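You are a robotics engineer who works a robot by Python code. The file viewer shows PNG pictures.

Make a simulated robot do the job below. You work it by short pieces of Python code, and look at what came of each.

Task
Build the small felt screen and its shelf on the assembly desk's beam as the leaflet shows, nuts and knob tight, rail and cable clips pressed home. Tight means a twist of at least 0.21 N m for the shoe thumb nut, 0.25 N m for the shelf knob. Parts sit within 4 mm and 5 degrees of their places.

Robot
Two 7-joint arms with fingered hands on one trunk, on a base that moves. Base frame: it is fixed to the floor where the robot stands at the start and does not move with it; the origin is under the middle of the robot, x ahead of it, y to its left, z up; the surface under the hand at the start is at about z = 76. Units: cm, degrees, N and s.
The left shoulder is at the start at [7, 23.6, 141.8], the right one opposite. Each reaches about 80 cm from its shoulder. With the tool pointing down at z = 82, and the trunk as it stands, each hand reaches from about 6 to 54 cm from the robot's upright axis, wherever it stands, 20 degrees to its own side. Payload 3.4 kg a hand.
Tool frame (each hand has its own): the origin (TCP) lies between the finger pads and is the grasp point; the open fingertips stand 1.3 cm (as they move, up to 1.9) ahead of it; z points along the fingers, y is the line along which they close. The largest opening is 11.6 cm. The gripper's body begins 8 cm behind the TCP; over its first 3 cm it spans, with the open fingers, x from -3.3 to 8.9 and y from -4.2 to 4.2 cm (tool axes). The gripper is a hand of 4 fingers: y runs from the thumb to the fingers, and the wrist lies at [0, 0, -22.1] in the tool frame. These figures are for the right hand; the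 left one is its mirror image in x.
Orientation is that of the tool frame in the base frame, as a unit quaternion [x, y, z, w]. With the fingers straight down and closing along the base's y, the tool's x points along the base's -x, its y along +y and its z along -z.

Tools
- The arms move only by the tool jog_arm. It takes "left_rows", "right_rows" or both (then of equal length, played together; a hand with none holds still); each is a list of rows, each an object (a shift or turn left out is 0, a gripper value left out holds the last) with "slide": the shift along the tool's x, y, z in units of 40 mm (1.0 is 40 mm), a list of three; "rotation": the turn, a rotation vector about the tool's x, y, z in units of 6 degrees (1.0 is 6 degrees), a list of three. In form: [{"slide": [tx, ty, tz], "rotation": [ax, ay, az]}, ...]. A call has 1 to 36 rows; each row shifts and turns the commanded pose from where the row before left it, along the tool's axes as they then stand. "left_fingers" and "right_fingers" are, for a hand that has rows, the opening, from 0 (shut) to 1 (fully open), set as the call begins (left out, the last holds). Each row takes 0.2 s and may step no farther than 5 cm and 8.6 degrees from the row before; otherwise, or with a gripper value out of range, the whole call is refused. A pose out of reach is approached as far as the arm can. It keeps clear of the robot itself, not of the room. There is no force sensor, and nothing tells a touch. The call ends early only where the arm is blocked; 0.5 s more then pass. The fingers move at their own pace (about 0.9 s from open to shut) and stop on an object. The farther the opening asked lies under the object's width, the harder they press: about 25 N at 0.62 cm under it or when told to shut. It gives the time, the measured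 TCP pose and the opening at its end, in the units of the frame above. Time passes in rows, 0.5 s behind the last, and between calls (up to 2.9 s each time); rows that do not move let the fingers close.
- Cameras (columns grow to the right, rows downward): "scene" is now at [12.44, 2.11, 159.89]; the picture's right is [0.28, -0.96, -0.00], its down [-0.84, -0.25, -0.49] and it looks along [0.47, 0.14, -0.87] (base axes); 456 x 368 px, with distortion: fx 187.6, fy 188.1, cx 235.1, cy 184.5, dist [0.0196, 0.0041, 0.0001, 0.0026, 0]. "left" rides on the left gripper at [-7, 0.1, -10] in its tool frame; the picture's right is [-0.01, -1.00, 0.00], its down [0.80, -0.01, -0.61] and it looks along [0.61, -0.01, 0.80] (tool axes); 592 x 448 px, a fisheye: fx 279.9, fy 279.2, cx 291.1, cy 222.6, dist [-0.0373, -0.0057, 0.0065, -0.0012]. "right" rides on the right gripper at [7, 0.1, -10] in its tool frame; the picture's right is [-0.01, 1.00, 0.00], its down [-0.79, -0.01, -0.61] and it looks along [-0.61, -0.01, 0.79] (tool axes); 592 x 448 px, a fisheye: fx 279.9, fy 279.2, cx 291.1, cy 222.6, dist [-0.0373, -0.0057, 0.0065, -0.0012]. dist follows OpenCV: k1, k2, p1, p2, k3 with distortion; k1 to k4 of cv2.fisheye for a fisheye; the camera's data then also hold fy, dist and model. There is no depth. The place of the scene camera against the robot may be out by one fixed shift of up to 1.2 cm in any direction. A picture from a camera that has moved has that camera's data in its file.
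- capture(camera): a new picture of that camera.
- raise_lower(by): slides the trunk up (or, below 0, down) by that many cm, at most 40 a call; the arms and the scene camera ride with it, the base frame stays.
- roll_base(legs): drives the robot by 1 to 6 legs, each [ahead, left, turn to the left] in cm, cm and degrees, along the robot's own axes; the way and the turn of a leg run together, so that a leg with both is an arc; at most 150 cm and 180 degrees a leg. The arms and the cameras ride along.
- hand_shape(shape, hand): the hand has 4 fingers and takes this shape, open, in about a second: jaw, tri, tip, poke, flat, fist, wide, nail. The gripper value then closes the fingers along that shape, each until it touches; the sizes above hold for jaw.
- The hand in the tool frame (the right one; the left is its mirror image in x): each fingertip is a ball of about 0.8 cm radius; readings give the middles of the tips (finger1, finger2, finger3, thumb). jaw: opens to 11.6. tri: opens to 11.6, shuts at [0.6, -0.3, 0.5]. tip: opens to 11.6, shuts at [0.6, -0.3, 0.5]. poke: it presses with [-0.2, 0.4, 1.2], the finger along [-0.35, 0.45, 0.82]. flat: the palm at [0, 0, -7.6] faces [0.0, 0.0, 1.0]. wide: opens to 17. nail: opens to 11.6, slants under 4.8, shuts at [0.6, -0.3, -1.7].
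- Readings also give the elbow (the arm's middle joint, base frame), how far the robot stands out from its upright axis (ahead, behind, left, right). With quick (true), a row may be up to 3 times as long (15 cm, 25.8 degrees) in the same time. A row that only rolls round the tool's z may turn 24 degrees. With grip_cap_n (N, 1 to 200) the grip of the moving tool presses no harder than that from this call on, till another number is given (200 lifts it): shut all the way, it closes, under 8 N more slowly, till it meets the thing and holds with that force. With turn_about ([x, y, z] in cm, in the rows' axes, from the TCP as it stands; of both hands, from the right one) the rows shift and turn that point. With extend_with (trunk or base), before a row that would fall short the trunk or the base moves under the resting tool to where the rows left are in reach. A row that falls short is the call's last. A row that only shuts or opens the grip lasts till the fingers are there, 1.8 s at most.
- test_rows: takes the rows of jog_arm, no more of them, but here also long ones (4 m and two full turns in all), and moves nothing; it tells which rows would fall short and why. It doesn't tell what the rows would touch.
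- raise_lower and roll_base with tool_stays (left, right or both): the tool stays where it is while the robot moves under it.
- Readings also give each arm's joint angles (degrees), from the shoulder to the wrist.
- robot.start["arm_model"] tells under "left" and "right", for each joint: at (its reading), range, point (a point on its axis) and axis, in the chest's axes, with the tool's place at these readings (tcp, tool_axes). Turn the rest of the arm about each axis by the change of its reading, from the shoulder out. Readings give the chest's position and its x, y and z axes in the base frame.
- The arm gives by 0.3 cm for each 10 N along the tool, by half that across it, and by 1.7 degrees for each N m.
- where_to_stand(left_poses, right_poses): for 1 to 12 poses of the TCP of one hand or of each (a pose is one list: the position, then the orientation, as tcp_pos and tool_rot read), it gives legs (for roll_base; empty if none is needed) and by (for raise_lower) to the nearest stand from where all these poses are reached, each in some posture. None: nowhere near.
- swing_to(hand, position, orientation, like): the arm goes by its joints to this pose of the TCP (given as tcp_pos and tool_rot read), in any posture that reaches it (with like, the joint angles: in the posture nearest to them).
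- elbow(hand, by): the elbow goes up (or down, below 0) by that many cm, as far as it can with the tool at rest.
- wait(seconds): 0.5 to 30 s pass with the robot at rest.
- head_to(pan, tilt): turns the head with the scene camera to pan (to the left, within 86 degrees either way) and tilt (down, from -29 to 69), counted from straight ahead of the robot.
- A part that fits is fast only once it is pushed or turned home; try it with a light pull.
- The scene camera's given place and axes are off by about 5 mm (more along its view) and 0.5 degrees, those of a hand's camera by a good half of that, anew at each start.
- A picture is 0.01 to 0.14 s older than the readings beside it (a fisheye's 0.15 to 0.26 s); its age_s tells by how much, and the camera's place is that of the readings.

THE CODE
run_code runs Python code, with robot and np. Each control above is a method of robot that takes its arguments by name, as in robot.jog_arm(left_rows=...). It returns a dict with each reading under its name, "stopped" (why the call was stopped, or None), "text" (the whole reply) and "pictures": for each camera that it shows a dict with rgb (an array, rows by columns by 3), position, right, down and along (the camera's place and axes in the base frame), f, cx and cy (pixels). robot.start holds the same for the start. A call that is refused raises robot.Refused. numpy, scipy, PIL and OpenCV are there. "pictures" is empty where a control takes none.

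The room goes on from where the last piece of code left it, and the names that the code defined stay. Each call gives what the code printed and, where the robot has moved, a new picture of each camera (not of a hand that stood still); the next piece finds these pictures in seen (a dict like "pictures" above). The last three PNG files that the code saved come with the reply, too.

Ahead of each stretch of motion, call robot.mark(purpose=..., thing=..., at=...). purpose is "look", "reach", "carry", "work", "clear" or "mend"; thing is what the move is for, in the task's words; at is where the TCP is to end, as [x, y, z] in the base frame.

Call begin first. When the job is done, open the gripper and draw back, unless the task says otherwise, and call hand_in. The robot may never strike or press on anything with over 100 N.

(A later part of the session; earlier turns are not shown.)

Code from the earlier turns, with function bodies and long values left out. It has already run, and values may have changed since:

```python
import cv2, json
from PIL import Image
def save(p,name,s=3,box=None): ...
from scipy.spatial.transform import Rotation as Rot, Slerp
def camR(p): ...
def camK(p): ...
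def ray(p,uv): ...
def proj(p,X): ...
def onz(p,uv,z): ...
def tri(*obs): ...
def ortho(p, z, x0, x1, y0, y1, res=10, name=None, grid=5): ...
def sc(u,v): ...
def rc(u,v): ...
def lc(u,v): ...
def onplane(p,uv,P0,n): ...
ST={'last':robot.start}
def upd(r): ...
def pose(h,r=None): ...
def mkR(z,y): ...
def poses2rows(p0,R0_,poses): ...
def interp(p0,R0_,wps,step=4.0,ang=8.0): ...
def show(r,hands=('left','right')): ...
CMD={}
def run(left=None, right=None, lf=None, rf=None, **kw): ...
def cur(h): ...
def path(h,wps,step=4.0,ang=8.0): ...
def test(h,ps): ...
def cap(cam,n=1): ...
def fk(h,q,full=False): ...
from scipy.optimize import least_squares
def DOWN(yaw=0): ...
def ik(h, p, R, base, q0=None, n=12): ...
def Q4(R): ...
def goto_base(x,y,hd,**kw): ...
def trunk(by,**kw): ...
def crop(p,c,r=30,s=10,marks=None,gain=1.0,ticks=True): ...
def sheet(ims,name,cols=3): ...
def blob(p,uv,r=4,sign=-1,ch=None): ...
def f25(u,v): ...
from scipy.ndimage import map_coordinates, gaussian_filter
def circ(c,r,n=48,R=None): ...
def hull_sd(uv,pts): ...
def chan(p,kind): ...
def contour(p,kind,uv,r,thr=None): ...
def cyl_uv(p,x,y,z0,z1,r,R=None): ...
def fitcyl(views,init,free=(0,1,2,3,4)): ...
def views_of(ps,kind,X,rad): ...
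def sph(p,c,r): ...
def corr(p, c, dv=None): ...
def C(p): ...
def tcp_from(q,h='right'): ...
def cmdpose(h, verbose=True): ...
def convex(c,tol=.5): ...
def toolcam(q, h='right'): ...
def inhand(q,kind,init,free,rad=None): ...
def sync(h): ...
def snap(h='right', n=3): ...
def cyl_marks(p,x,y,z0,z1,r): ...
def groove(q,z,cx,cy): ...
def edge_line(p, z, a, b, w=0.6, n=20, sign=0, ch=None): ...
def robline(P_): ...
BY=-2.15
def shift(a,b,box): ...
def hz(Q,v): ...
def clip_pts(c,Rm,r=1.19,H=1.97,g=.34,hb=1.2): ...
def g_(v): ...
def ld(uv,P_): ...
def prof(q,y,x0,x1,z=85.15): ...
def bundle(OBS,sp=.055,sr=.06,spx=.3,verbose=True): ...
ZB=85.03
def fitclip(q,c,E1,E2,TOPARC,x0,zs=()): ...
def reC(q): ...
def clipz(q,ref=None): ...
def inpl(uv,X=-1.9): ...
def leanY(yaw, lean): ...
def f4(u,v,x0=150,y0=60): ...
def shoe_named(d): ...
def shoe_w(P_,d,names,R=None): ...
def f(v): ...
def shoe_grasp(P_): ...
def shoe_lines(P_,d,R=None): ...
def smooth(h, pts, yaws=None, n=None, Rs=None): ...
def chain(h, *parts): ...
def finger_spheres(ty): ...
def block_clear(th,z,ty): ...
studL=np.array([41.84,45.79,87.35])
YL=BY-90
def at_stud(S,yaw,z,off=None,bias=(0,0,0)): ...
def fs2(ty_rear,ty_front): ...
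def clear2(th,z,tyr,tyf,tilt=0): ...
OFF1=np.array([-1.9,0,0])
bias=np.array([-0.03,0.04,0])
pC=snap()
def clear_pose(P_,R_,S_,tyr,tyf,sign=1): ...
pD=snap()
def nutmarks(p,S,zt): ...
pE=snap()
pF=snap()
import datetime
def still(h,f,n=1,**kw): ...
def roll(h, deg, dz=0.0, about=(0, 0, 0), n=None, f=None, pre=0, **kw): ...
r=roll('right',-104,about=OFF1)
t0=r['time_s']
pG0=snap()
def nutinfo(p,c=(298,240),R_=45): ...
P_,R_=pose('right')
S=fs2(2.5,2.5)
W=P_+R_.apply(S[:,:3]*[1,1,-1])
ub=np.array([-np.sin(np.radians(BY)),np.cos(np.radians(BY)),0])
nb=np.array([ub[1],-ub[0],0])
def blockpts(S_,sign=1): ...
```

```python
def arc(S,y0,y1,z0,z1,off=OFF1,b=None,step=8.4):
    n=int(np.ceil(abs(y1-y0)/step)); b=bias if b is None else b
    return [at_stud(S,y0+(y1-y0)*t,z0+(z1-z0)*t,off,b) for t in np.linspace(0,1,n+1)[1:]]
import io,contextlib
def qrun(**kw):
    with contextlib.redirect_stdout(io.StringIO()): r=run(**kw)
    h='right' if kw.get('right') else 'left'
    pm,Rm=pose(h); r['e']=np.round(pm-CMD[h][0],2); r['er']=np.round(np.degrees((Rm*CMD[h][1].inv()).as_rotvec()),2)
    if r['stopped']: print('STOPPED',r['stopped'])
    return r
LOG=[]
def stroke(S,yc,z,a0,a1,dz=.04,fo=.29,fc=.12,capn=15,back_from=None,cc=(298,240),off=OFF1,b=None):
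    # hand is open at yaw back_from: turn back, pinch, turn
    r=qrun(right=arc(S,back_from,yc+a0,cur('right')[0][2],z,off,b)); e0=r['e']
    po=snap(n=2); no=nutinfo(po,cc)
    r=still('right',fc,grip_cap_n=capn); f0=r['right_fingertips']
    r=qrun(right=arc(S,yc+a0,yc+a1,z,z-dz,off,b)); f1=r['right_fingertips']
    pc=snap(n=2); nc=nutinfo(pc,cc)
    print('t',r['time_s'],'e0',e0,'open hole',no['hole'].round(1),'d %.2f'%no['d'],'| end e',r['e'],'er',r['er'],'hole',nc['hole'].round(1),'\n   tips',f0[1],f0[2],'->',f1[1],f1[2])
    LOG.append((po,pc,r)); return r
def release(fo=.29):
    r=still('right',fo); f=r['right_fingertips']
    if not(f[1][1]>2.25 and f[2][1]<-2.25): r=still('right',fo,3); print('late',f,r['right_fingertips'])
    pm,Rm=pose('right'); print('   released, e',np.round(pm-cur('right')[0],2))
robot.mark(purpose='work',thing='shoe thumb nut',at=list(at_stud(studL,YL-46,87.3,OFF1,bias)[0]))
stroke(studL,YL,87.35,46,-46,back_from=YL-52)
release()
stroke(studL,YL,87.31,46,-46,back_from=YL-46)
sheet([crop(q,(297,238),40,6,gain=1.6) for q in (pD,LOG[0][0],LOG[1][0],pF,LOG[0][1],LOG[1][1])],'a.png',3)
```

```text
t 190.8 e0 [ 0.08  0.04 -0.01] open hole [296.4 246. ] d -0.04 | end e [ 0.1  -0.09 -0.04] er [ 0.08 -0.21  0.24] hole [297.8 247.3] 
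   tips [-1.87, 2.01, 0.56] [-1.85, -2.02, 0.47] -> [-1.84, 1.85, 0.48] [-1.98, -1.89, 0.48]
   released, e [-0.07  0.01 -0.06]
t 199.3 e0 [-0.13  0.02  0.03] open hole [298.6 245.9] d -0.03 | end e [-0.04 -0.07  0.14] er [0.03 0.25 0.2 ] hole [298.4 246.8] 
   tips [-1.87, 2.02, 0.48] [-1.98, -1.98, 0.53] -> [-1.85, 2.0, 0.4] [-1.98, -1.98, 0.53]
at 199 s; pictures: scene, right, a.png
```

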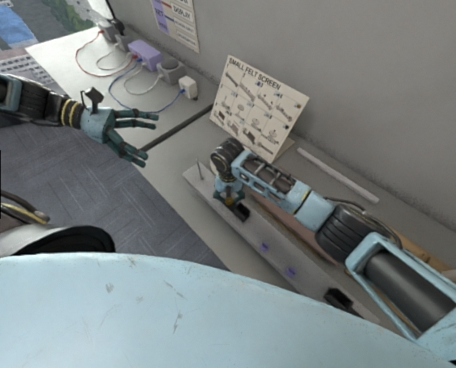

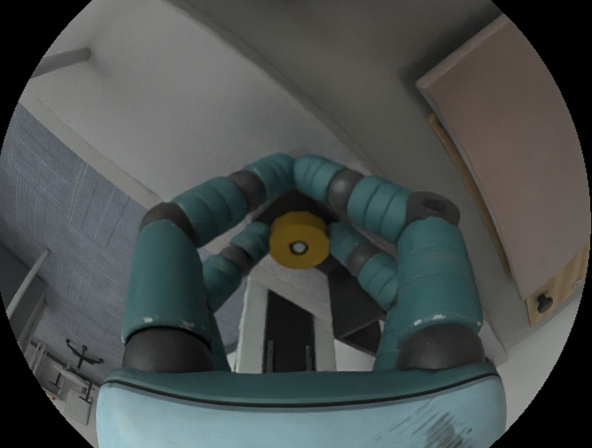

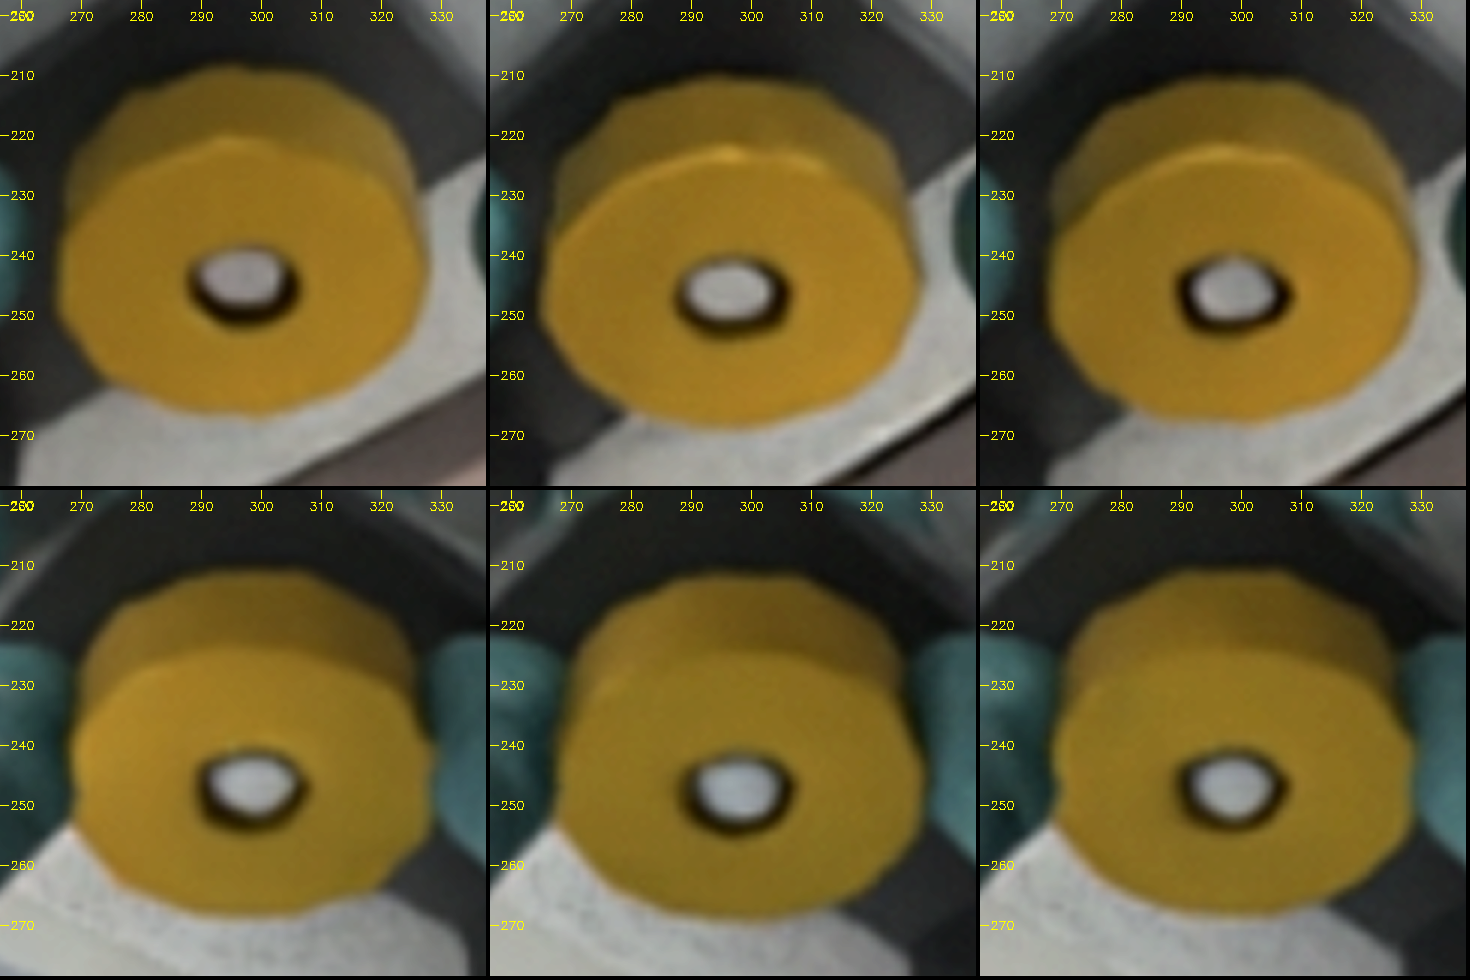

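```python
def nut_vs_tab(p,S=studL):
    # warp to the tab plane; return the top view
    return ortho(p,85.58,S[0]-3,S[0]+3,S[1]-3,S[1]+4,res=40,grid=0)
ims=[nut_vs_tab(q) for q in (pC,pD,pG0,LOG[0][0],LOG[1][0],LOG[0][1],LOG[1][1],pF)]
sheet([np.clip(cv2.resize(i,None,fx=1.3,fy=1.3).astype(float)*2,0,255).astype(np.uint8) for i in ims],'a.png',4)
for q in (pD,pG0,LOG[0][0],LOG[0][1],LOG[1][0],LOG[1][1]):
    n=nutinfo(q); print({k:np.round(v,2) for k,v in n.items()}, (n['stud']-n['out']).round(2))
```

```text
{'out': array([296.38, 238.07]), 'hole': array([296.98, 243.87]), 'stud': array([296.9 , 243.54]), 'd': np.float64(-0.32), 'area': np.float64(2831.82), 'sa': np.float64(92.11)} [0.52 5.48]
{'out': array([302.26, 241.01]), 'hole': array([302.64, 247.54]), 'stud': array([302.68, 247.38]), 'd': np.float64(-0.16), 'area': np.float64(2847.06), 'sa': np.float64(102.5)} [0.42 6.37]
{'out': array([296.26, 239.82]), 'hole': array([296.43, 246.01]), 'stud': array([296.37, 245.97]), 'd': np.float64(-0.04), 'area': np.float64(2907.67), 'sa': np.float64(95.03)} [0.11 6.15]
{'out': array([298.05, 240.4 ]), 'hole': array([297.81, 247.32]), 'stud': array([297.89, 247.41]), 'd': np.float64(0.1), 'area': np.float64(2845.6), 'sa': np.float64(90.31)} [-0.16  7.01]
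{'out': array([298.15, 239.51]), 'hole': array([298.63, 245.91]), 'stud': array([298.69, 245.88]), 'd': np.float64(-0.03), 'area': np.float64(2834.21), 'sa': np.float64(95.81)} [0.54 6.38]
{'out': array([298.51, 239.73]), 'hole': array([298.35, 246.83]), 'stud': array([298.58, 247.04]), 'd': np.float64(0.22), 'area': np.float64(2781.46), 'sa': np.float64(85.42)} [0.07 7.32]
at 199 s; pictures: a.png
```

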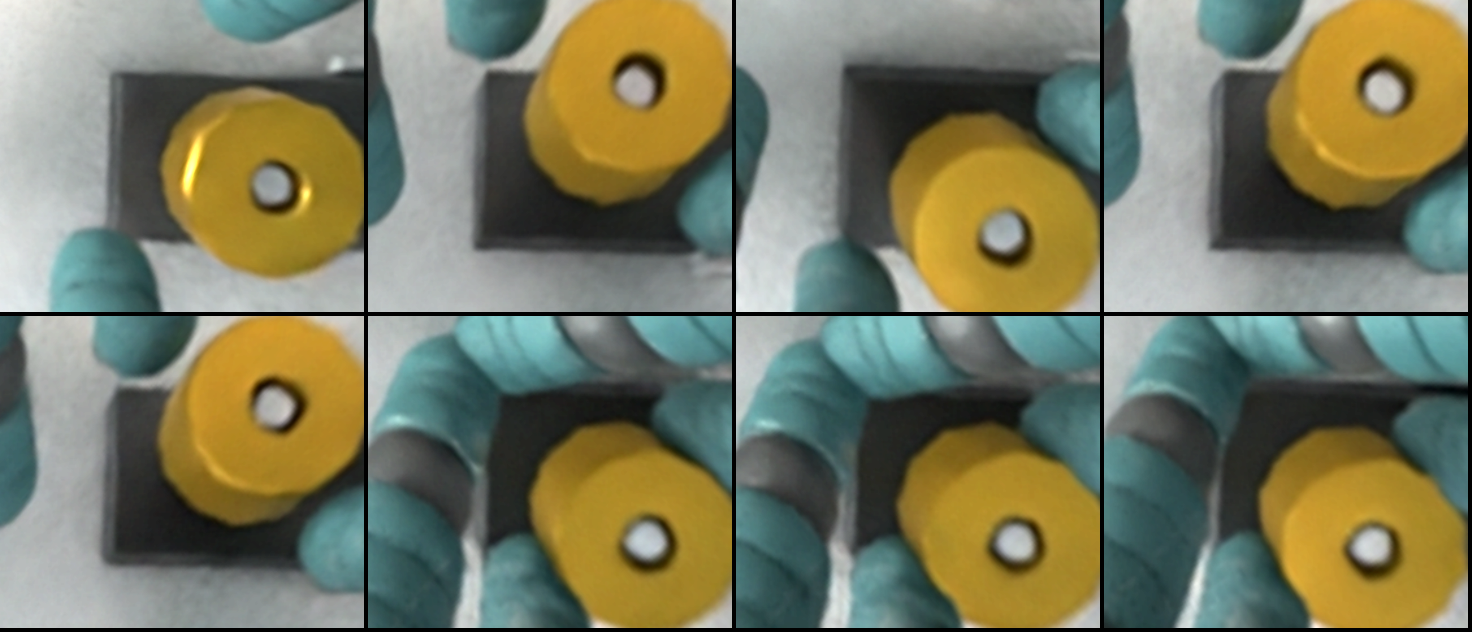

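```python
def walk(S,yaw,z0,z1,cyc,ty=2.47,rho=2.03,half=50,b=None,x0=-1.9,na=6,nt=3):
    b=bias if b is None else b; Q=DOWN(yaw); M=[]
    for c in range(cyc):
        for sg,a0 in ((1,90),(-1,270)):
            al=np.radians(np.linspace(a0-half,a0+half,na+1)); seg=np.stack([rho*np.cos(al),rho*np.sin(al)-sg*ty],1)
            if M: M+=[M[-1]+(seg[0]-M[-1])*t for t in np.linspace(0,1,nt+1)[1:-1]]
            M+=list(seg)
    M=np.array(M); zs=np.linspace(z0,z1,len(M))
    return [(np.r_[S[:2],z]-np.array(b)+Q.apply([m[0]-x0,m[1],0]),Q) for m,z in zip(M,zs)]
release()
robot.mark(purpose='work',thing='shoe thumb nut',at=list(at_stud(studL,YL,87.2,OFF1,bias)[0]))
w=walk(studL,YL,87.28,87.2,1)
# turn square to the beam while drawing out to the start of the first roll
pre=[]
for t in np.linspace(0,1,7)[1:]:
    pre.append(at_stud(studL,YL-46*(1-t),87.28,OFF1-np.array([1.3*t,0,0]),bias))
pre.append(((pre[-1][0]+w[0][0])/2,w[0][1]))
end=[at_stud(studL,YL,87.2,OFF1-np.array([1.3,0,0]),bias)]
ps=pre+w+[((w[-1][0]+end[0][0])/2,end[0][1])]+end
print(len(ps),min(clear_pose(a,b_,studL,2.5,2.5) for a,b_ in ps))
r=qrun(right=ps); print(r['e'],r['er'],r['right_fingertips'])
pW=snap(); n=nutinfo(pW,(298,260)); print(n,n['stud']-n['out'])
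sheet([crop(LOG[1][0],(298,240),45,6,gain=1.6),crop(pW,n['out'],45,6,gain=1.6)],'a.png',2)
```

```text
released, e [0.09 0.12 0.11]
25 1.5572502714629517
[0.06 0.04 0.06] [-0.24 -0.08  0.04] [[1.87, 2.54, 0.51], [-1.86, 2.45, 0.53], [-1.88, -2.36, 0.52], [1.9, -2.49, 0.42]]
{'out': array([294.3 , 261.31]), 'hole': array([294.35, 267.53]), 'stud': array([294.52, 267.71]), 'd': np.float64(0.17876019704931423), 'area': 2467.111111111111, 'sa': 74.80555555555556} [0.22 6.4 ]
at 206 s; pictures: scene, right, a.png
```

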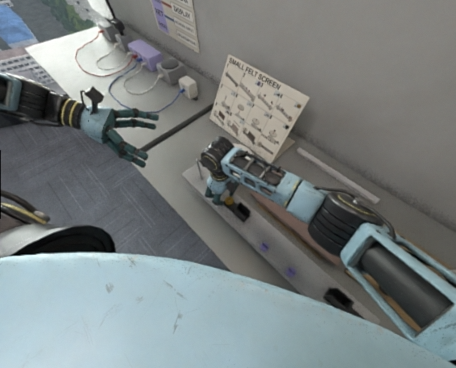

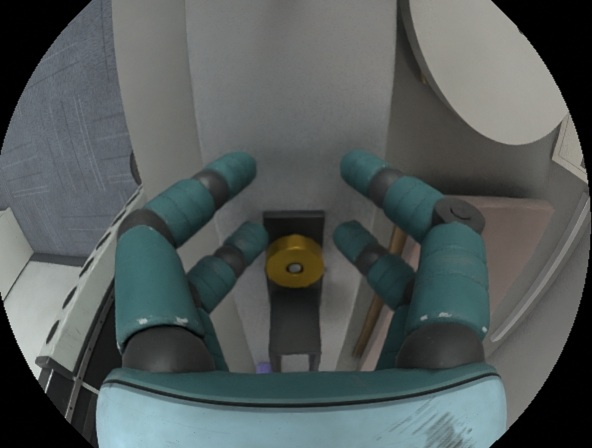

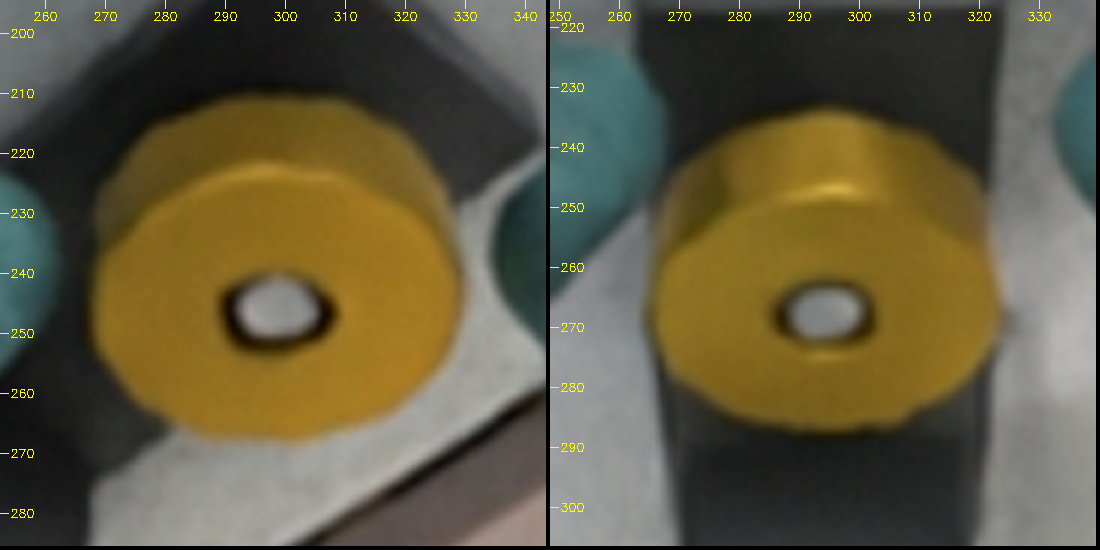

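```python
def yel(im): 
    im=im.astype(np.float32); return (im[...,0]-im[...,2])/(im.sum(2)+30)
def nut_outline(p,cc):
    s=6;R_=45; x0,y0=int(cc[0])-R_,int(cc[1])-R_; M=np.array([[1/s,0,x0-.5+.5/s],[0,1/s,y0-.5+.5/s]]); n=(2*R_+1)*s
    z=cv2.warpAffine(p['rgb'].astype(np.float32),M,(n,n),flags=cv2.INTER_CUBIC|cv2.WARP_INVERSE_MAP)
    g=z[...,0]-z[...,2]; ref=cv2.dilate(cv2.GaussianBlur(g,(0,0),4),np.ones((41,41)))
    m=((g>.45*ref)&(g>12)).astype(np.uint8); nl,lab,st,_=cv2.connectedComponentsWithStats(m); k=1+np.argmax(st[1:,4])
    cs,_=cv2.findContours((lab==k).astype(np.uint8),cv2.RETR_EXTERNAL,cv2.CHAIN_APPROX_NONE)
    return (cs[0][:,0,:]+.5)/s-.5+[x0,y0]
import matplotlib; matplotlib.use('Agg'); import matplotlib.pyplot as plt
views=[('C',pC,(298,198)),('D',pD,(297,238)),('F',pF,(298,240)),('G0',pG0,(302,241)),('0o',LOG[0][0],(297,240)),('0c',LOG[0][1],(297,240)),('1o',LOG[1][0],(297,240)),('1c',LOG[1][1],(297,240)),('W',pW,(294,261))]
fig,ax=plt.subplots(len(views),1,figsize=(12,13))
for (nm,q,cc),a in zip(views,ax):
    c=nut_outline(q,cc); n=nutinfo(q,cc); H=onz(q,n['hole'],87.6); d=H[:2]-q['position'][:2]; a0=np.arctan2(d[1],d[0])
    for zz,da,col in ((87.6,0,'b'),(86.65,np.pi,'r')):
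        X=onz(q,c,zz)[:,:2]-H[:2]; an=np.arctan2(X[:,1],X[:,0]); rr=np.hypot(*X.T); k=np.abs((an-a0-da+np.pi)%(2*np.pi)-np.pi)<1.35
        a.plot(np.degrees(an[k])%360,rr[k],col+'.',ms=2)
    a.set_ylabel(nm); a.set_xlim(0,360); a.set_ylim(1.25,1.55); a.grid(); a.set_xticks(range(0,361,15))
plt.tight_layout(); plt.savefig('a.png',dpi=100)
```

```text
Traceback (most recent call last):
  File "code116", line 11, in <module>
    import matplotlib; matplotlib.use('Agg'); import matplotlib.pyplot as plt
    ^^^^^^^^^^^^^^^^^
ModuleNotFoundError: No module named 'matplotlib'
at 206 s; pictures: none, as the robot has not moved
```

```python
views=[('C',pC,(298,198)),('D',pD,(297,238)),('F',pF,(298,240)),('G0',pG0,(302,241)),('0o',LOG[0][0],(297,240)),('0c',LOG[0][1],(297,240)),('1o',LOG[1][0],(297,240)),('1c',LOG[1][1],(297,240)),('W',pW,(294,261))]
def polar(q,cc,zt=87.6):
    c=nut_outline(q,cc); n=nutinfo(q,cc); H=onz(q,n['hole'],zt); d=H[:2]-q['position'][:2]; a0=np.arctan2(d[1],d[0]); o=[]
    for zz,da in ((zt,0),(zt-.95,np.pi)):
        X=onz(q,c,zz)[:,:2]-H[:2]; an=np.arctan2(X[:,1],X[:,0]); rr=np.hypot(*X.T); rel=(an-a0-da+np.pi)%(2*np.pi)-np.pi; k=np.abs(rel)<1.3
        A=np.stack([np.ones(k.sum()),rel[k],rel[k]**2],1); o.append((an[k],rr[k]-A@np.linalg.lstsq(A,rr[k],rcond=None)[0],rr[k].mean()))
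    return o
def plotpolar(views,name='a.png'):
    im=np.full((110*len(views),1440,3),255,np.uint8)
    for x in range(0,361,15): cv2.line(im,(x*4,0),(x*4,im.shape[0]),(220,220,220),1); cv2.putText(im,str(x),(x*4+2,12),0,.4,(0,0,0),1)
    for i,(nm,q,cc) in enumerate(views):
        o=polar(q,cc); cv2.putText(im,nm,(4,110*i+40),0,.7,(0,0,0),2)
        for (an,rr,m),col in zip(o,((0,0,255),(255,0,0))):
            for a,b in zip(an,rr): cv2.circle(im,(int(np.degrees(a)%360*4),int(110*i+60-b*900)),1,col,-1)
        an=np.r_[o[0][0],o[1][0]]; rr=np.r_[o[0][1],o[1][1]]
        sp={N:(rr*np.exp(1j*N*an)).mean()*2 for N in range(6,21)}
        print(nm,'r',round(o[0][2],2),round(o[1][2],2),' '.join('%d:%.0f@%.0f'%(N,abs(v)*1000,np.degrees(np.angle(v))/N%(360/N)) for N,v in sorted(sp.items(),key=lambda a:-abs(a[1]))[:4]))
    Image.fromarray(im).save(name)
plotpolar(views)
```

```text
C r 1.54 1.38 12:15@26 17:7@17 13:6@14 8:6@24
D r 1.56 1.38 12:17@28 10:8@3 14:7@18 15:6@14
F r 1.53 1.39 12:13@17 9:10@15 13:10@5 8:9@32
G0 r 1.56 1.41 12:11@18 11:8@14 8:6@36 10:5@17
0o r 1.57 1.4 12:12@18 11:7@7 7:7@4 10:7@30
0c r 1.53 1.4 9:10@23 12:8@22 11:8@23 10:6@18
1o r 1.52 1.4 12:16@23 6:10@45 14:9@12 13:8@16
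1c r 1.51 1.41 10:12@24 12:9@24 11:8@26 9:8@23
W r 1.56 1.39 12:12@24 9:10@5 7:10@33 11:8@17
at 206 s; pictures: a.png
```

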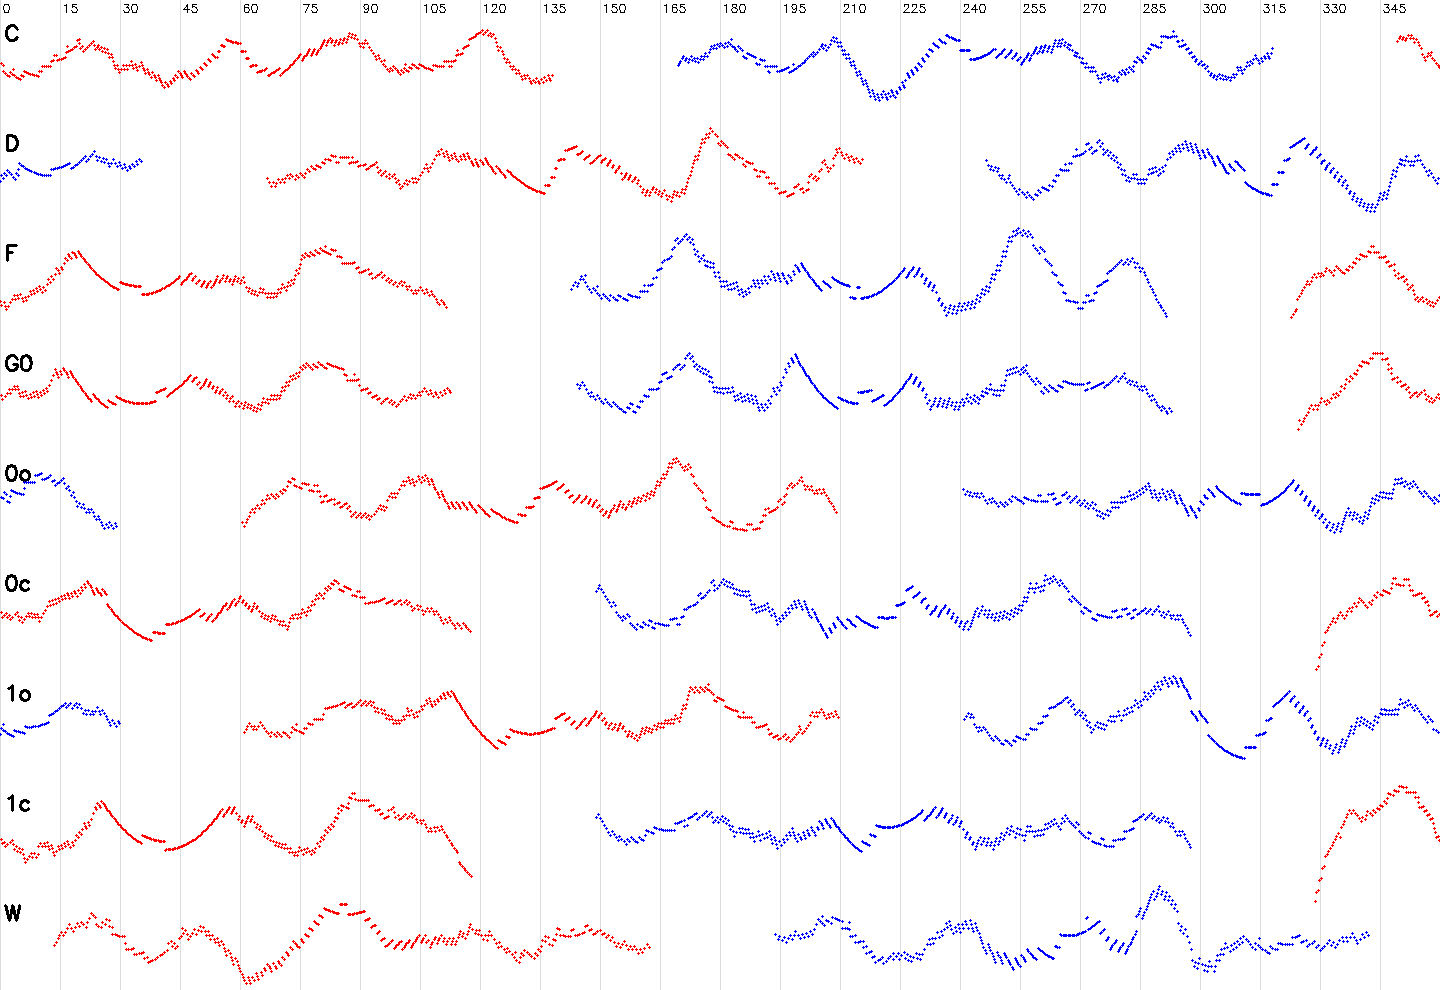

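```python
def zoom(p,cc,R_=45,s=8):
    x0,y0=int(cc[0])-R_,int(cc[1])-R_; M=np.array([[1/s,0,x0-.5+.5/s],[0,1/s,y0-.5+.5/s]]); n=(2*R_+1)*s
    return cv2.warpAffine(p['rgb'].astype(np.float32),M,(n,n),flags=cv2.INTER_CUBIC|cv2.WARP_INVERSE_MAP),(x0,y0)
def nutheight(q,cc):
    n=nutinfo(q,cc); c=nut_outline(q,cc)
    # stud's far edge: half level of the blue channel, along rays
    B=q['rgb'][...,2].astype(float); sc=n['stud']; pk=map_coordinates(B,[[sc[1]],[sc[0]]],order=1)[0]; E=[]
    for a in np.radians(np.arange(-10,191,10)):
        t=np.arange(0,12,.05); v=map_coordinates(B,[sc[1]+t*np.sin(a),sc[0]+t*np.cos(a)],order=3); i=np.argmax(v<.5*pk); E.append(sc+t[i]*np.array([np.cos(a),np.sin(a)]))
    X=onz(q,np.array(E),87.5)[:,:2]; o=least_squares(lambda v:np.hypot(*(X-v[:2]).T)-v[2],[*X.mean(0),.3]); o2=least_squares(lambda v:np.hypot(*(X-v[:2]).T)-.33,o.x[:2]); S=o2.x
    f=lambda v:hull_sd(cyl_uv(q,S[0]+v[1]*-d[1],S[1]+v[1]*d[0],v[0]-v[2],v[0],v[3]),c[::6])
    d=S-q['position'][:2]; d/=np.linalg.norm(d)
    o3=least_squares(lambda v:f([v[0],v[1],.93,v[2]]),[87.6,0,1.45],loss='soft_l1',f_scale=.4,diff_step=1e-5)
    return o3.x,o.x[2],S
for nm,q,cc in views:
    a,rs,S=nutheight(q,cc); print(nm,'top-stud %.3f side %.3f r %.3f'%(a[0]-87.5,a[1],a[2]),'rs %.3f'%rs,S)
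```

```text
C top-stud 0.182 side 0.008 r 1.457 rs 0.305 [41.84 45.72]
D top-stud 0.183 side -0.000 r 1.457 rs 0.319 [41.81 45.76]
F top-stud 0.131 side -0.018 r 1.446 rs 0.308 [41.85 45.74]
G0 top-stud 0.105 side -0.011 r 1.481 rs 0.335 [41.75 45.76]
0o top-stud 0.140 side 0.012 r 1.482 rs 0.327 [41.82 45.68]
0c top-stud 0.095 side 0.005 r 1.462 rs 0.298 [41.83 45.68]
1o top-stud 0.100 side -0.001 r 1.460 rs 0.313 [41.83 45.77]
1c top-stud 0.071 side -0.003 r 1.459 rs 0.290 [41.8  45.65]
W top-stud 0.094 side 0.006 r 1.473 rs 0.302 [41.66 45.65]
at 206 s; pictures: none, as the robot has not moved
```

```python
def stud_in_hand(q,cc,ztcp,zs=87.5):
    n=nutinfo(q,cc); T=toolcam(q['raw']); X=onz(T,n['stud'],zs-ztcp); return np.array([-X[0],X[1]])
for (nm,q,cc),z in zip(views,(88.1,87.4,87.3,87.3,87.35,87.31,87.31,87.27,87.2)): print(nm,stud_in_hand(q,cc,z+.04),q['tcp'])
T=toolcam(pW['raw']); f=np.array(ST['last']['right_fingertips'])*[-1,1,-1]
def sph(T,c,r):
    d=np.array(c)-T['position']; d/=np.linalg.norm(d); a=np.cross(d,[0,0,1]); a/=np.linalg.norm(a); b=np.cross(d,a); t=np.linspace(0,6.283,40)
    return proj(T,c+r*(np.outer(np.cos(t),a)+np.outer(np.sin(t),b)))
sheet([crop(pW,(298,215),75,7,[(sph(T,c,.8),(255,0,0)) for c in f],gain=1.6)],'a.png',1)
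```

```text
C [ 0.07 -0.02] [41.81 45.62 88.11]
D [-1.86 -0.06] [40.43 47.   87.47]
F [-1.96  0.01] [43.39 46.86 87.32]
G0 [-2.01  0.21] [43.29 47.13 87.38]
0o [-1.97 -0.09] [40.54 47.15 87.38]
0c [-2.02 -0.02] [43.3  46.99 87.33]
1o [-1.93  0.02] [40.5  47.13 87.34]
1c [-1.96  0.01] [43.27 47.   87.37]
W [-3.32 -0.18] [41.98 48.97 87.25]
at 206 s; pictures: a.png
```

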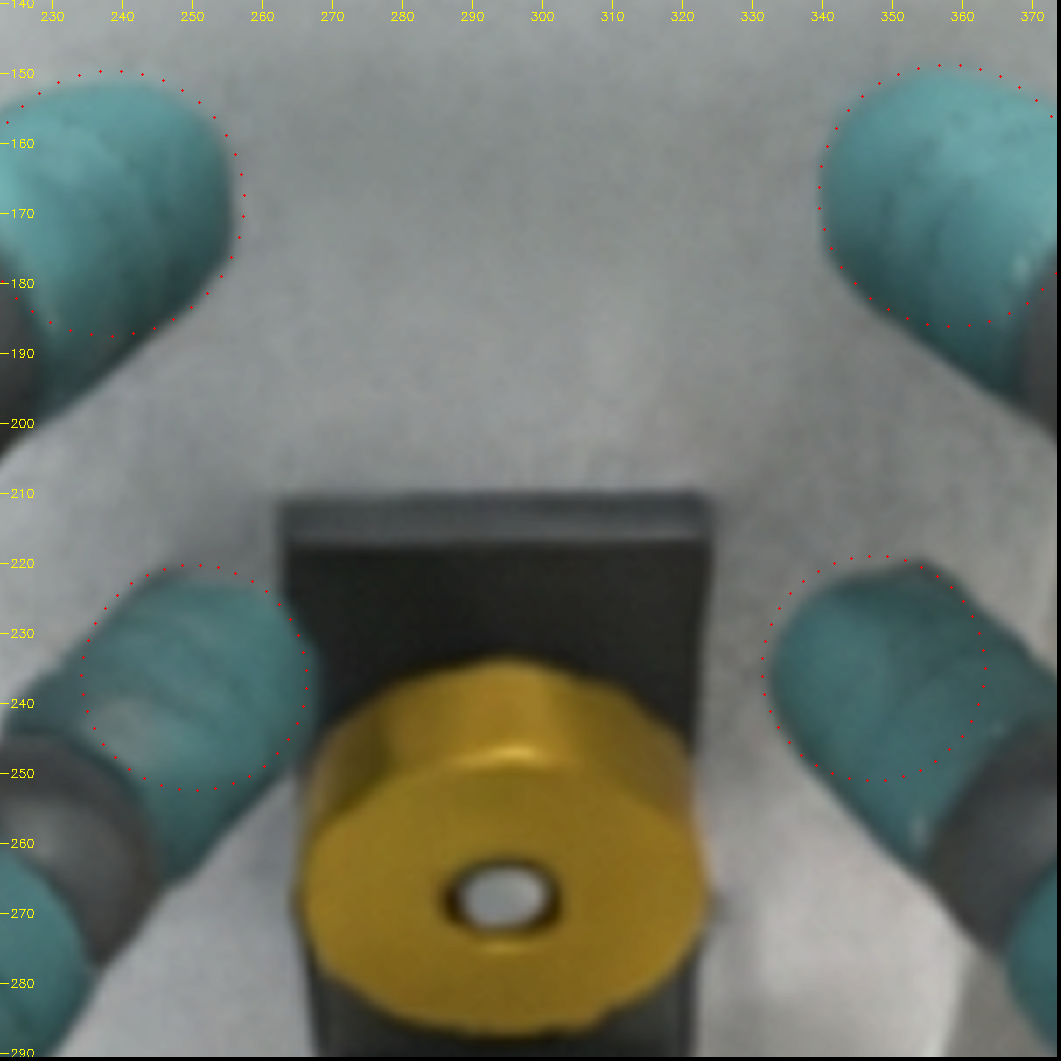

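```python
bW=bias+DOWN(YL).apply([0.06,0.15,0])
w=walk(studL,YL,87.2,87.12,2,ty=2.42,rho=1.95,b=bW,na=5,nt=3)
end=at_stud(studL,YL,87.12,OFF1-np.array([1.3,0,0]),bW)
ps=[((cur('right')[0]+w[0][0])/2,w[0][1])]+w+[((w[-1][0]+end[0])/2,end[1]),end]
print(len(ps),min(clear_pose(a,b_,studL,2.5,2.5) for a,b_ in ps))
r=qrun(right=ps); print(r['e'],r['er'],r['right_fingertips'])
pW2=snap(); print(nutheight(pW2,(297,261)),stud_in_hand(pW2,(297,261),87.16))
plotpolar([('W',pW,(294,261)),('W2',pW2,(297,261))],'b.png')
sheet([crop(pW,(296,255),45,6,gain=1.6),crop(pW2,(296,255),45,6,gain=1.6)],'a.png',2)
```

```text
33 1.5990219981031921
[-0.01 -0.03  0.04] [-0.24  0.09  0.04] [[1.87, 2.54, 0.51], [-1.92, 2.56, 0.47], [-1.94, -2.49, 0.55], [1.9, -2.49, 0.42]]
(array([87.59, -0.01,  1.46]), np.float64(0.31353551652962824), array([41.8 , 45.72])) [-3.18  0.09]
W r 1.56 1.39 12:12@24 9:10@5 7:10@33 11:8@17
W2 r 1.55 1.37 12:12@13 10:8@32 6:7@40 13:6@4
at 213 s; pictures: scene, b.png, a.png
```

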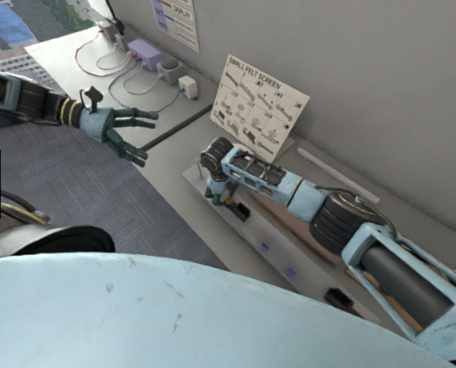

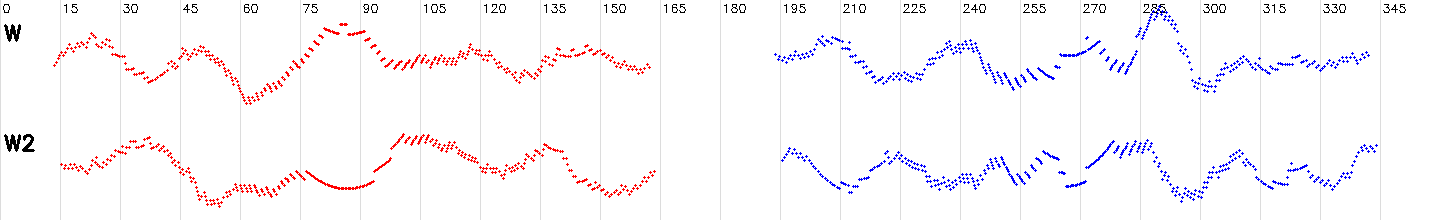

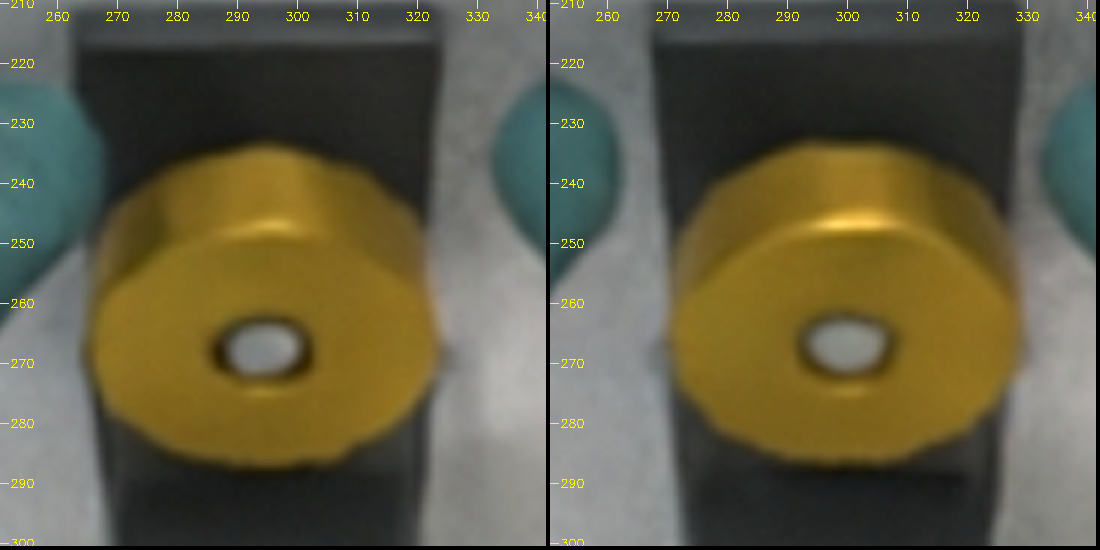

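```python
robot.mark(purpose='work',thing='shoe thumb nut',at=list(at_stud(studL,YL-31,87.15,OFF1,bias)[0]))
bias=bias+DOWN(YL).apply([0.04,0.04,0])
ps=[at_stud(studL,YL+46*t,87.12+.2*t,OFF1-np.array([1.3*(1-t),0,0]),bias) for t in np.linspace(0,1,7)[1:]]
r=qrun(right=ps); po=snap()
r=still('right',.1,grip_cap_n=20); f0=r['right_fingertips']
r=qrun(right=arc(studL,YL+46,YL-31,87.25,87.13)); print(r['e'],r['er'],f0,r['right_fingertips'])
pc=snap()
for q in (po,pc): print(nutheight(q,(297,240)),stud_in_hand(q,(297,240),87.3))
plotpolar([('o',po,(297,240)),('c',pc,(297,240))],'b.png')
sheet([crop(po,(297,238),45,6,gain=1.6),crop(pc,(297,238),45,6,gain=1.6)],'a.png',2)
```

```text
[-0.02  0.12  0.12] [-0.16  0.05 -0.03] [[1.86, 0.31, -0.09], [-1.93, 1.9, 0.3], [-1.89, -2.1, 0.42], [1.92, -0.82, 0.04]] [[1.86, 0.31, -0.09], [-1.93, 1.9, 0.3], [-1.89, -2.1, 0.42], [1.92, -0.82, 0.04]]
(array([87.58, -0.  ,  1.47]), np.float64(0.29929116592025756), array([41.77, 45.67])) [-1.87 -0.03]
(array([87.56,  0.  ,  1.45]), np.float64(0.2863855587559277), array([41.76, 45.72])) [-2.1  -0.02]
o r 1.52 1.41 12:13@15 11:9@2 9:8@13 10:7@28
c r 1.51 1.4 12:14@29 11:7@29 10:7@26 7:6@3
at 222 s; pictures: scene, right, b.png, a.png
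```

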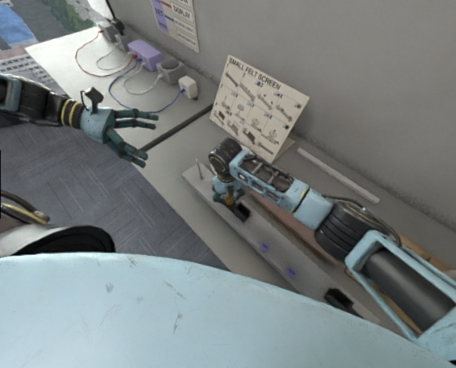

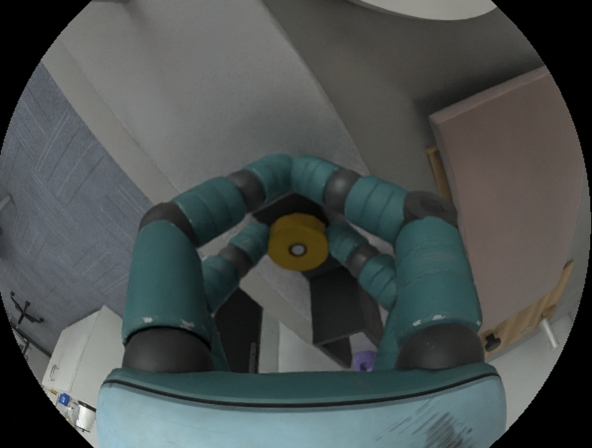

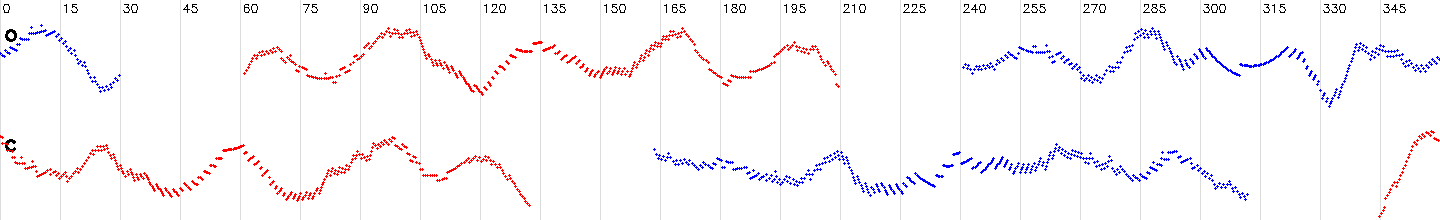

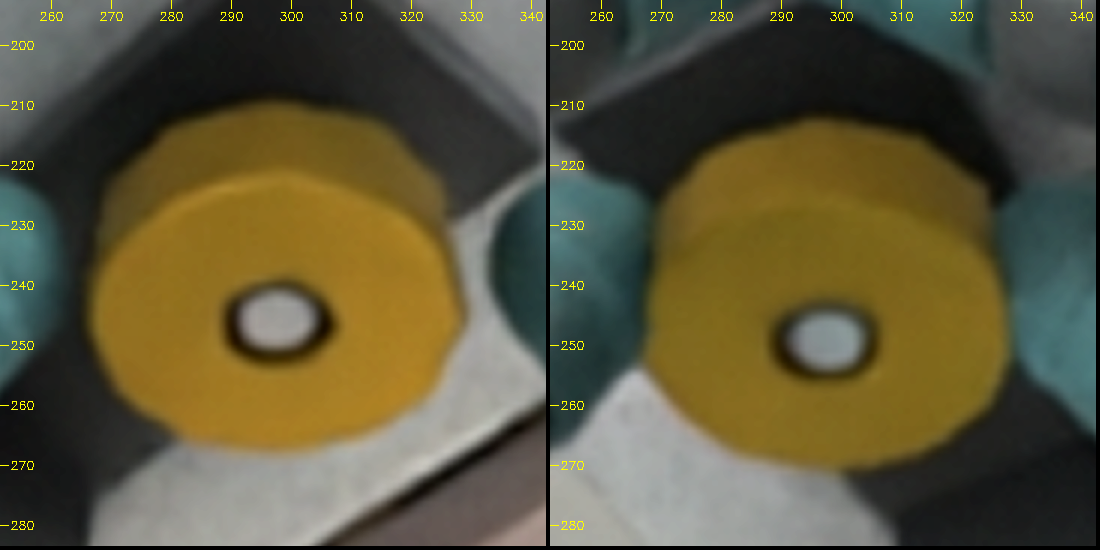

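```python
def phase(q,cc=(297,240)):
    o=polar(q,cc); an=np.r_[o[0][0],o[1][0]]; rr=np.r_[o[0][1],o[1][1]]; return np.degrees(np.angle((rr*np.exp(12j*an)).mean()))/12%30
def release(fo=.29):
    r=still('right',fo); f=r['right_fingertips']
    if not(f[1][1]>2.25 and f[2][1]<-2.25): r=still('right',fo,3); print('late',f,r['right_fingertips'])
def yaw_now(): 
    x=cur('right')[1].apply([1,0,0]); return np.degrees(np.arctan2(-x[1],-x[0]))
def stroke(S,yc,z,a0=52,a1=-47,dz=.06,fc=.1,capn=20,b=None):
    release()
    y0=yc+(yaw_now()-yc+180)%360-180
    r=qrun(right=arc(S,y0,yc+a0,cur('right')[0][2],z,OFF1,b)); po=snap(n=3)
    r=still('right',fc,grip_cap_n=capn); f0=r['right_fingertips']
    r=qrun(right=arc(S,yc+a0,yc+a1,z,z-dz,OFF1,b)); f1=r['right_fingertips']; pc=snap(n=3)
    lost=(phase(pc)-phase(po)-(a1-a0)+15)%30-15
    h0,h1=nutheight(po,(297,240))[0][0]-87.5,nutheight(pc,(297,240))[0][0]-87.5
    print('t %.0f h %.3f -> %.3f lost %.0f'%(r['time_s'],h0,h1,lost),'in hand',stud_in_hand(po,(297,240),z+.04),'e',r['e'],'er',r['er'],'tips',f0[1],f0[2],'->',f1[1],f1[2])
    LOG.append((po,pc,r)); return lost,r
robot.mark(purpose='work',thing='shoe thumb nut',at=list(at_stud(studL,YL-47,87.15,OFF1,bias)[0]))
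for i in range(4):
    lost,r=stroke(studL,YL,87.28-.03*i)
    if abs(lost-2)>6 or r['er'][2]>.5: break
sheet([crop(q,(297,238),40,5,gain=1.6) for l in LOG[2:] for q in l[:2]],'a.png',4)
```

```text
t 235 h 0.039 -> 0.003 lost 1 in hand [-1.83  0.01] e [-0.02 -0.08  0.17] er [-0.25  0.03  0.01] tips [-1.98, 1.82, 0.46] [-1.91, -1.87, 0.43] -> [-1.98, 1.82, 0.46] [-1.91, -1.87, 0.43]
t 248 h -0.000 -> -0.055 lost 4 in hand [-1.73  0.09] e [-0.13  0.03  0.19] er [ 0.03  0.25 -0.1 ] tips [-1.89, 1.94, 0.4] [-1.82, -1.92, 0.4] -> [-1.96, 1.96, 0.45] [-1.82, -1.92, 0.4]
t 260 h -0.013 -> -0.054 lost 7 in hand [-1.71  0.04] e [-0.07 -0.06  0.07] er [0.07 0.15 0.01] tips [-1.96, 1.98, 0.38] [-1.9, -1.95, 0.38] -> [-1.83, 1.9, 0.42] [-1.9, -1.95, 0.38]
t 272 h -0.060 -> -0.092 lost 8 in hand [-1.75  0.02] e [-0.02 -0.06  0.02] er [-0.01  0.36  0.37] tips [-1.86, 1.93, 0.51] [-1.84, -2.0, 0.46] -> [-1.86, 1.93, 0.51] [-1.9, -1.89, 0.53]
at 272 s; pictures: scene, right, a.png
```

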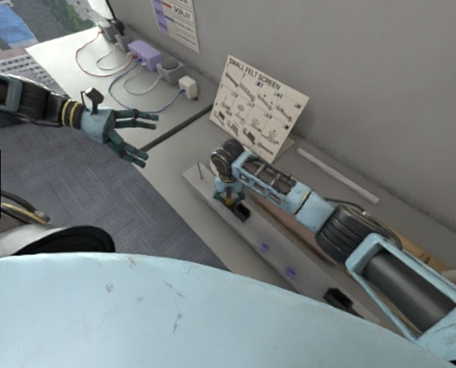

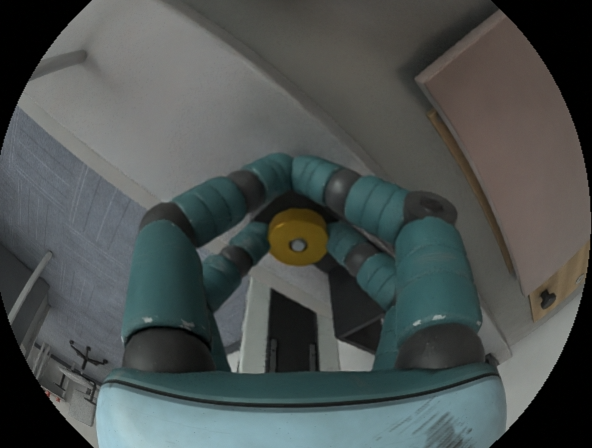

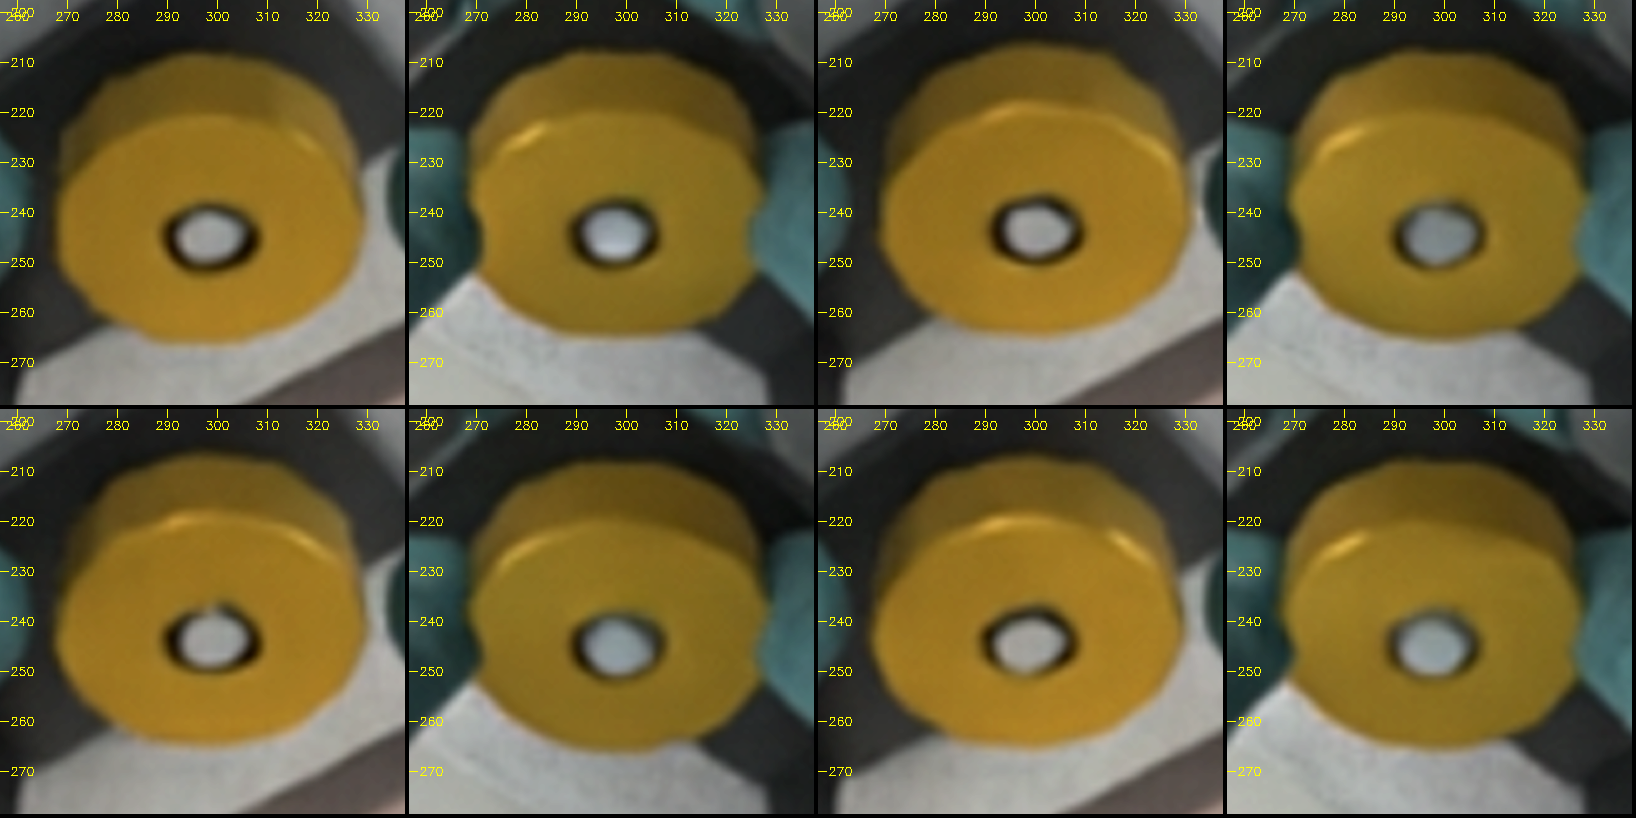

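```python
def fdef(pc,ref):
    a=shift(ref,pc,(228,238,260,272))[0]; b=shift(ref,pc,(338,238,372,272))[0]; return np.round([a[1],b[1]],1)
for l in LOG: print(fdef(l[1],LOG[3][1]),end=' ')
print()
bias=bias+DOWN(YL).apply([-0.05,0,0])
for i in range(4):
    lost,r=stroke(studL,YL,87.08-.03*i)
    d=fdef(LOG[-1][1],LOG[3][1]); print('   finger shift',d)
    if r['er'][2]>.5 or abs(d[0]-d[1])>2.5: break
sheet([crop(q,(297,238),40,5,gain=1.6) for l in LOG[6:] for q in l[:2]],'a.png',4)
```

```text
[ 0.  -1.7] [-0.5 -0.8] [ 0.3 -0.3] [0. 0.] [ 0.3 -0.2] [-0.8 -1.4] 
t 284 h -0.096 -> -0.141 lost 10 in hand [-1.58  0.01] e [-0.08 -0.07  0.13] er [0.03 0.25 0.11] tips [-1.89, 1.8, 0.52] [-1.93, -1.98, 0.49] -> [-1.89, 1.8, 0.52] [-1.98, -1.9, 0.52]
   finger shift [-0.9 -1.9]
t 297 h -0.119 -> -0.174 lost 5 in hand [-1.63  0.03] e [-0.01 -0.17  0.17] er [-0.11 -0.04  0.11] tips [-1.91, 1.86, 0.37] [-1.89, -1.93, 0.5] -> [-1.91, 1.86, 0.37] [-1.89, -1.93, 0.5]
   finger shift [-0.3 -0.5]
t 309 h -0.163 -> -0.200 lost 6 in hand [-1.52  0.04] e [-0.13 -0.07  0.19] er [-0.08  0.21 -0.1 ] tips [-1.88, 1.96, 0.36] [-1.86, -1.9, 0.43] -> [-1.96, 1.89, 0.39] [-1.86, -1.9, 0.43]
   finger shift [0.3 0.3]
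t 322 h -0.174 -> -0.231 lost 9 in hand [-1.58  0.13] e [-0.11 -0.13  0.28] er [-0.25  0.03  0.01] tips [-1.9, 1.98, 0.49] [-1.86, -1.95, 0.39] -> [-1.9, 1.94, 0.34] [-1.88, -1.85, 0.37]
   finger shift [ 0.3 -1. ]
at 323 s; pictures: scene, a.png
```

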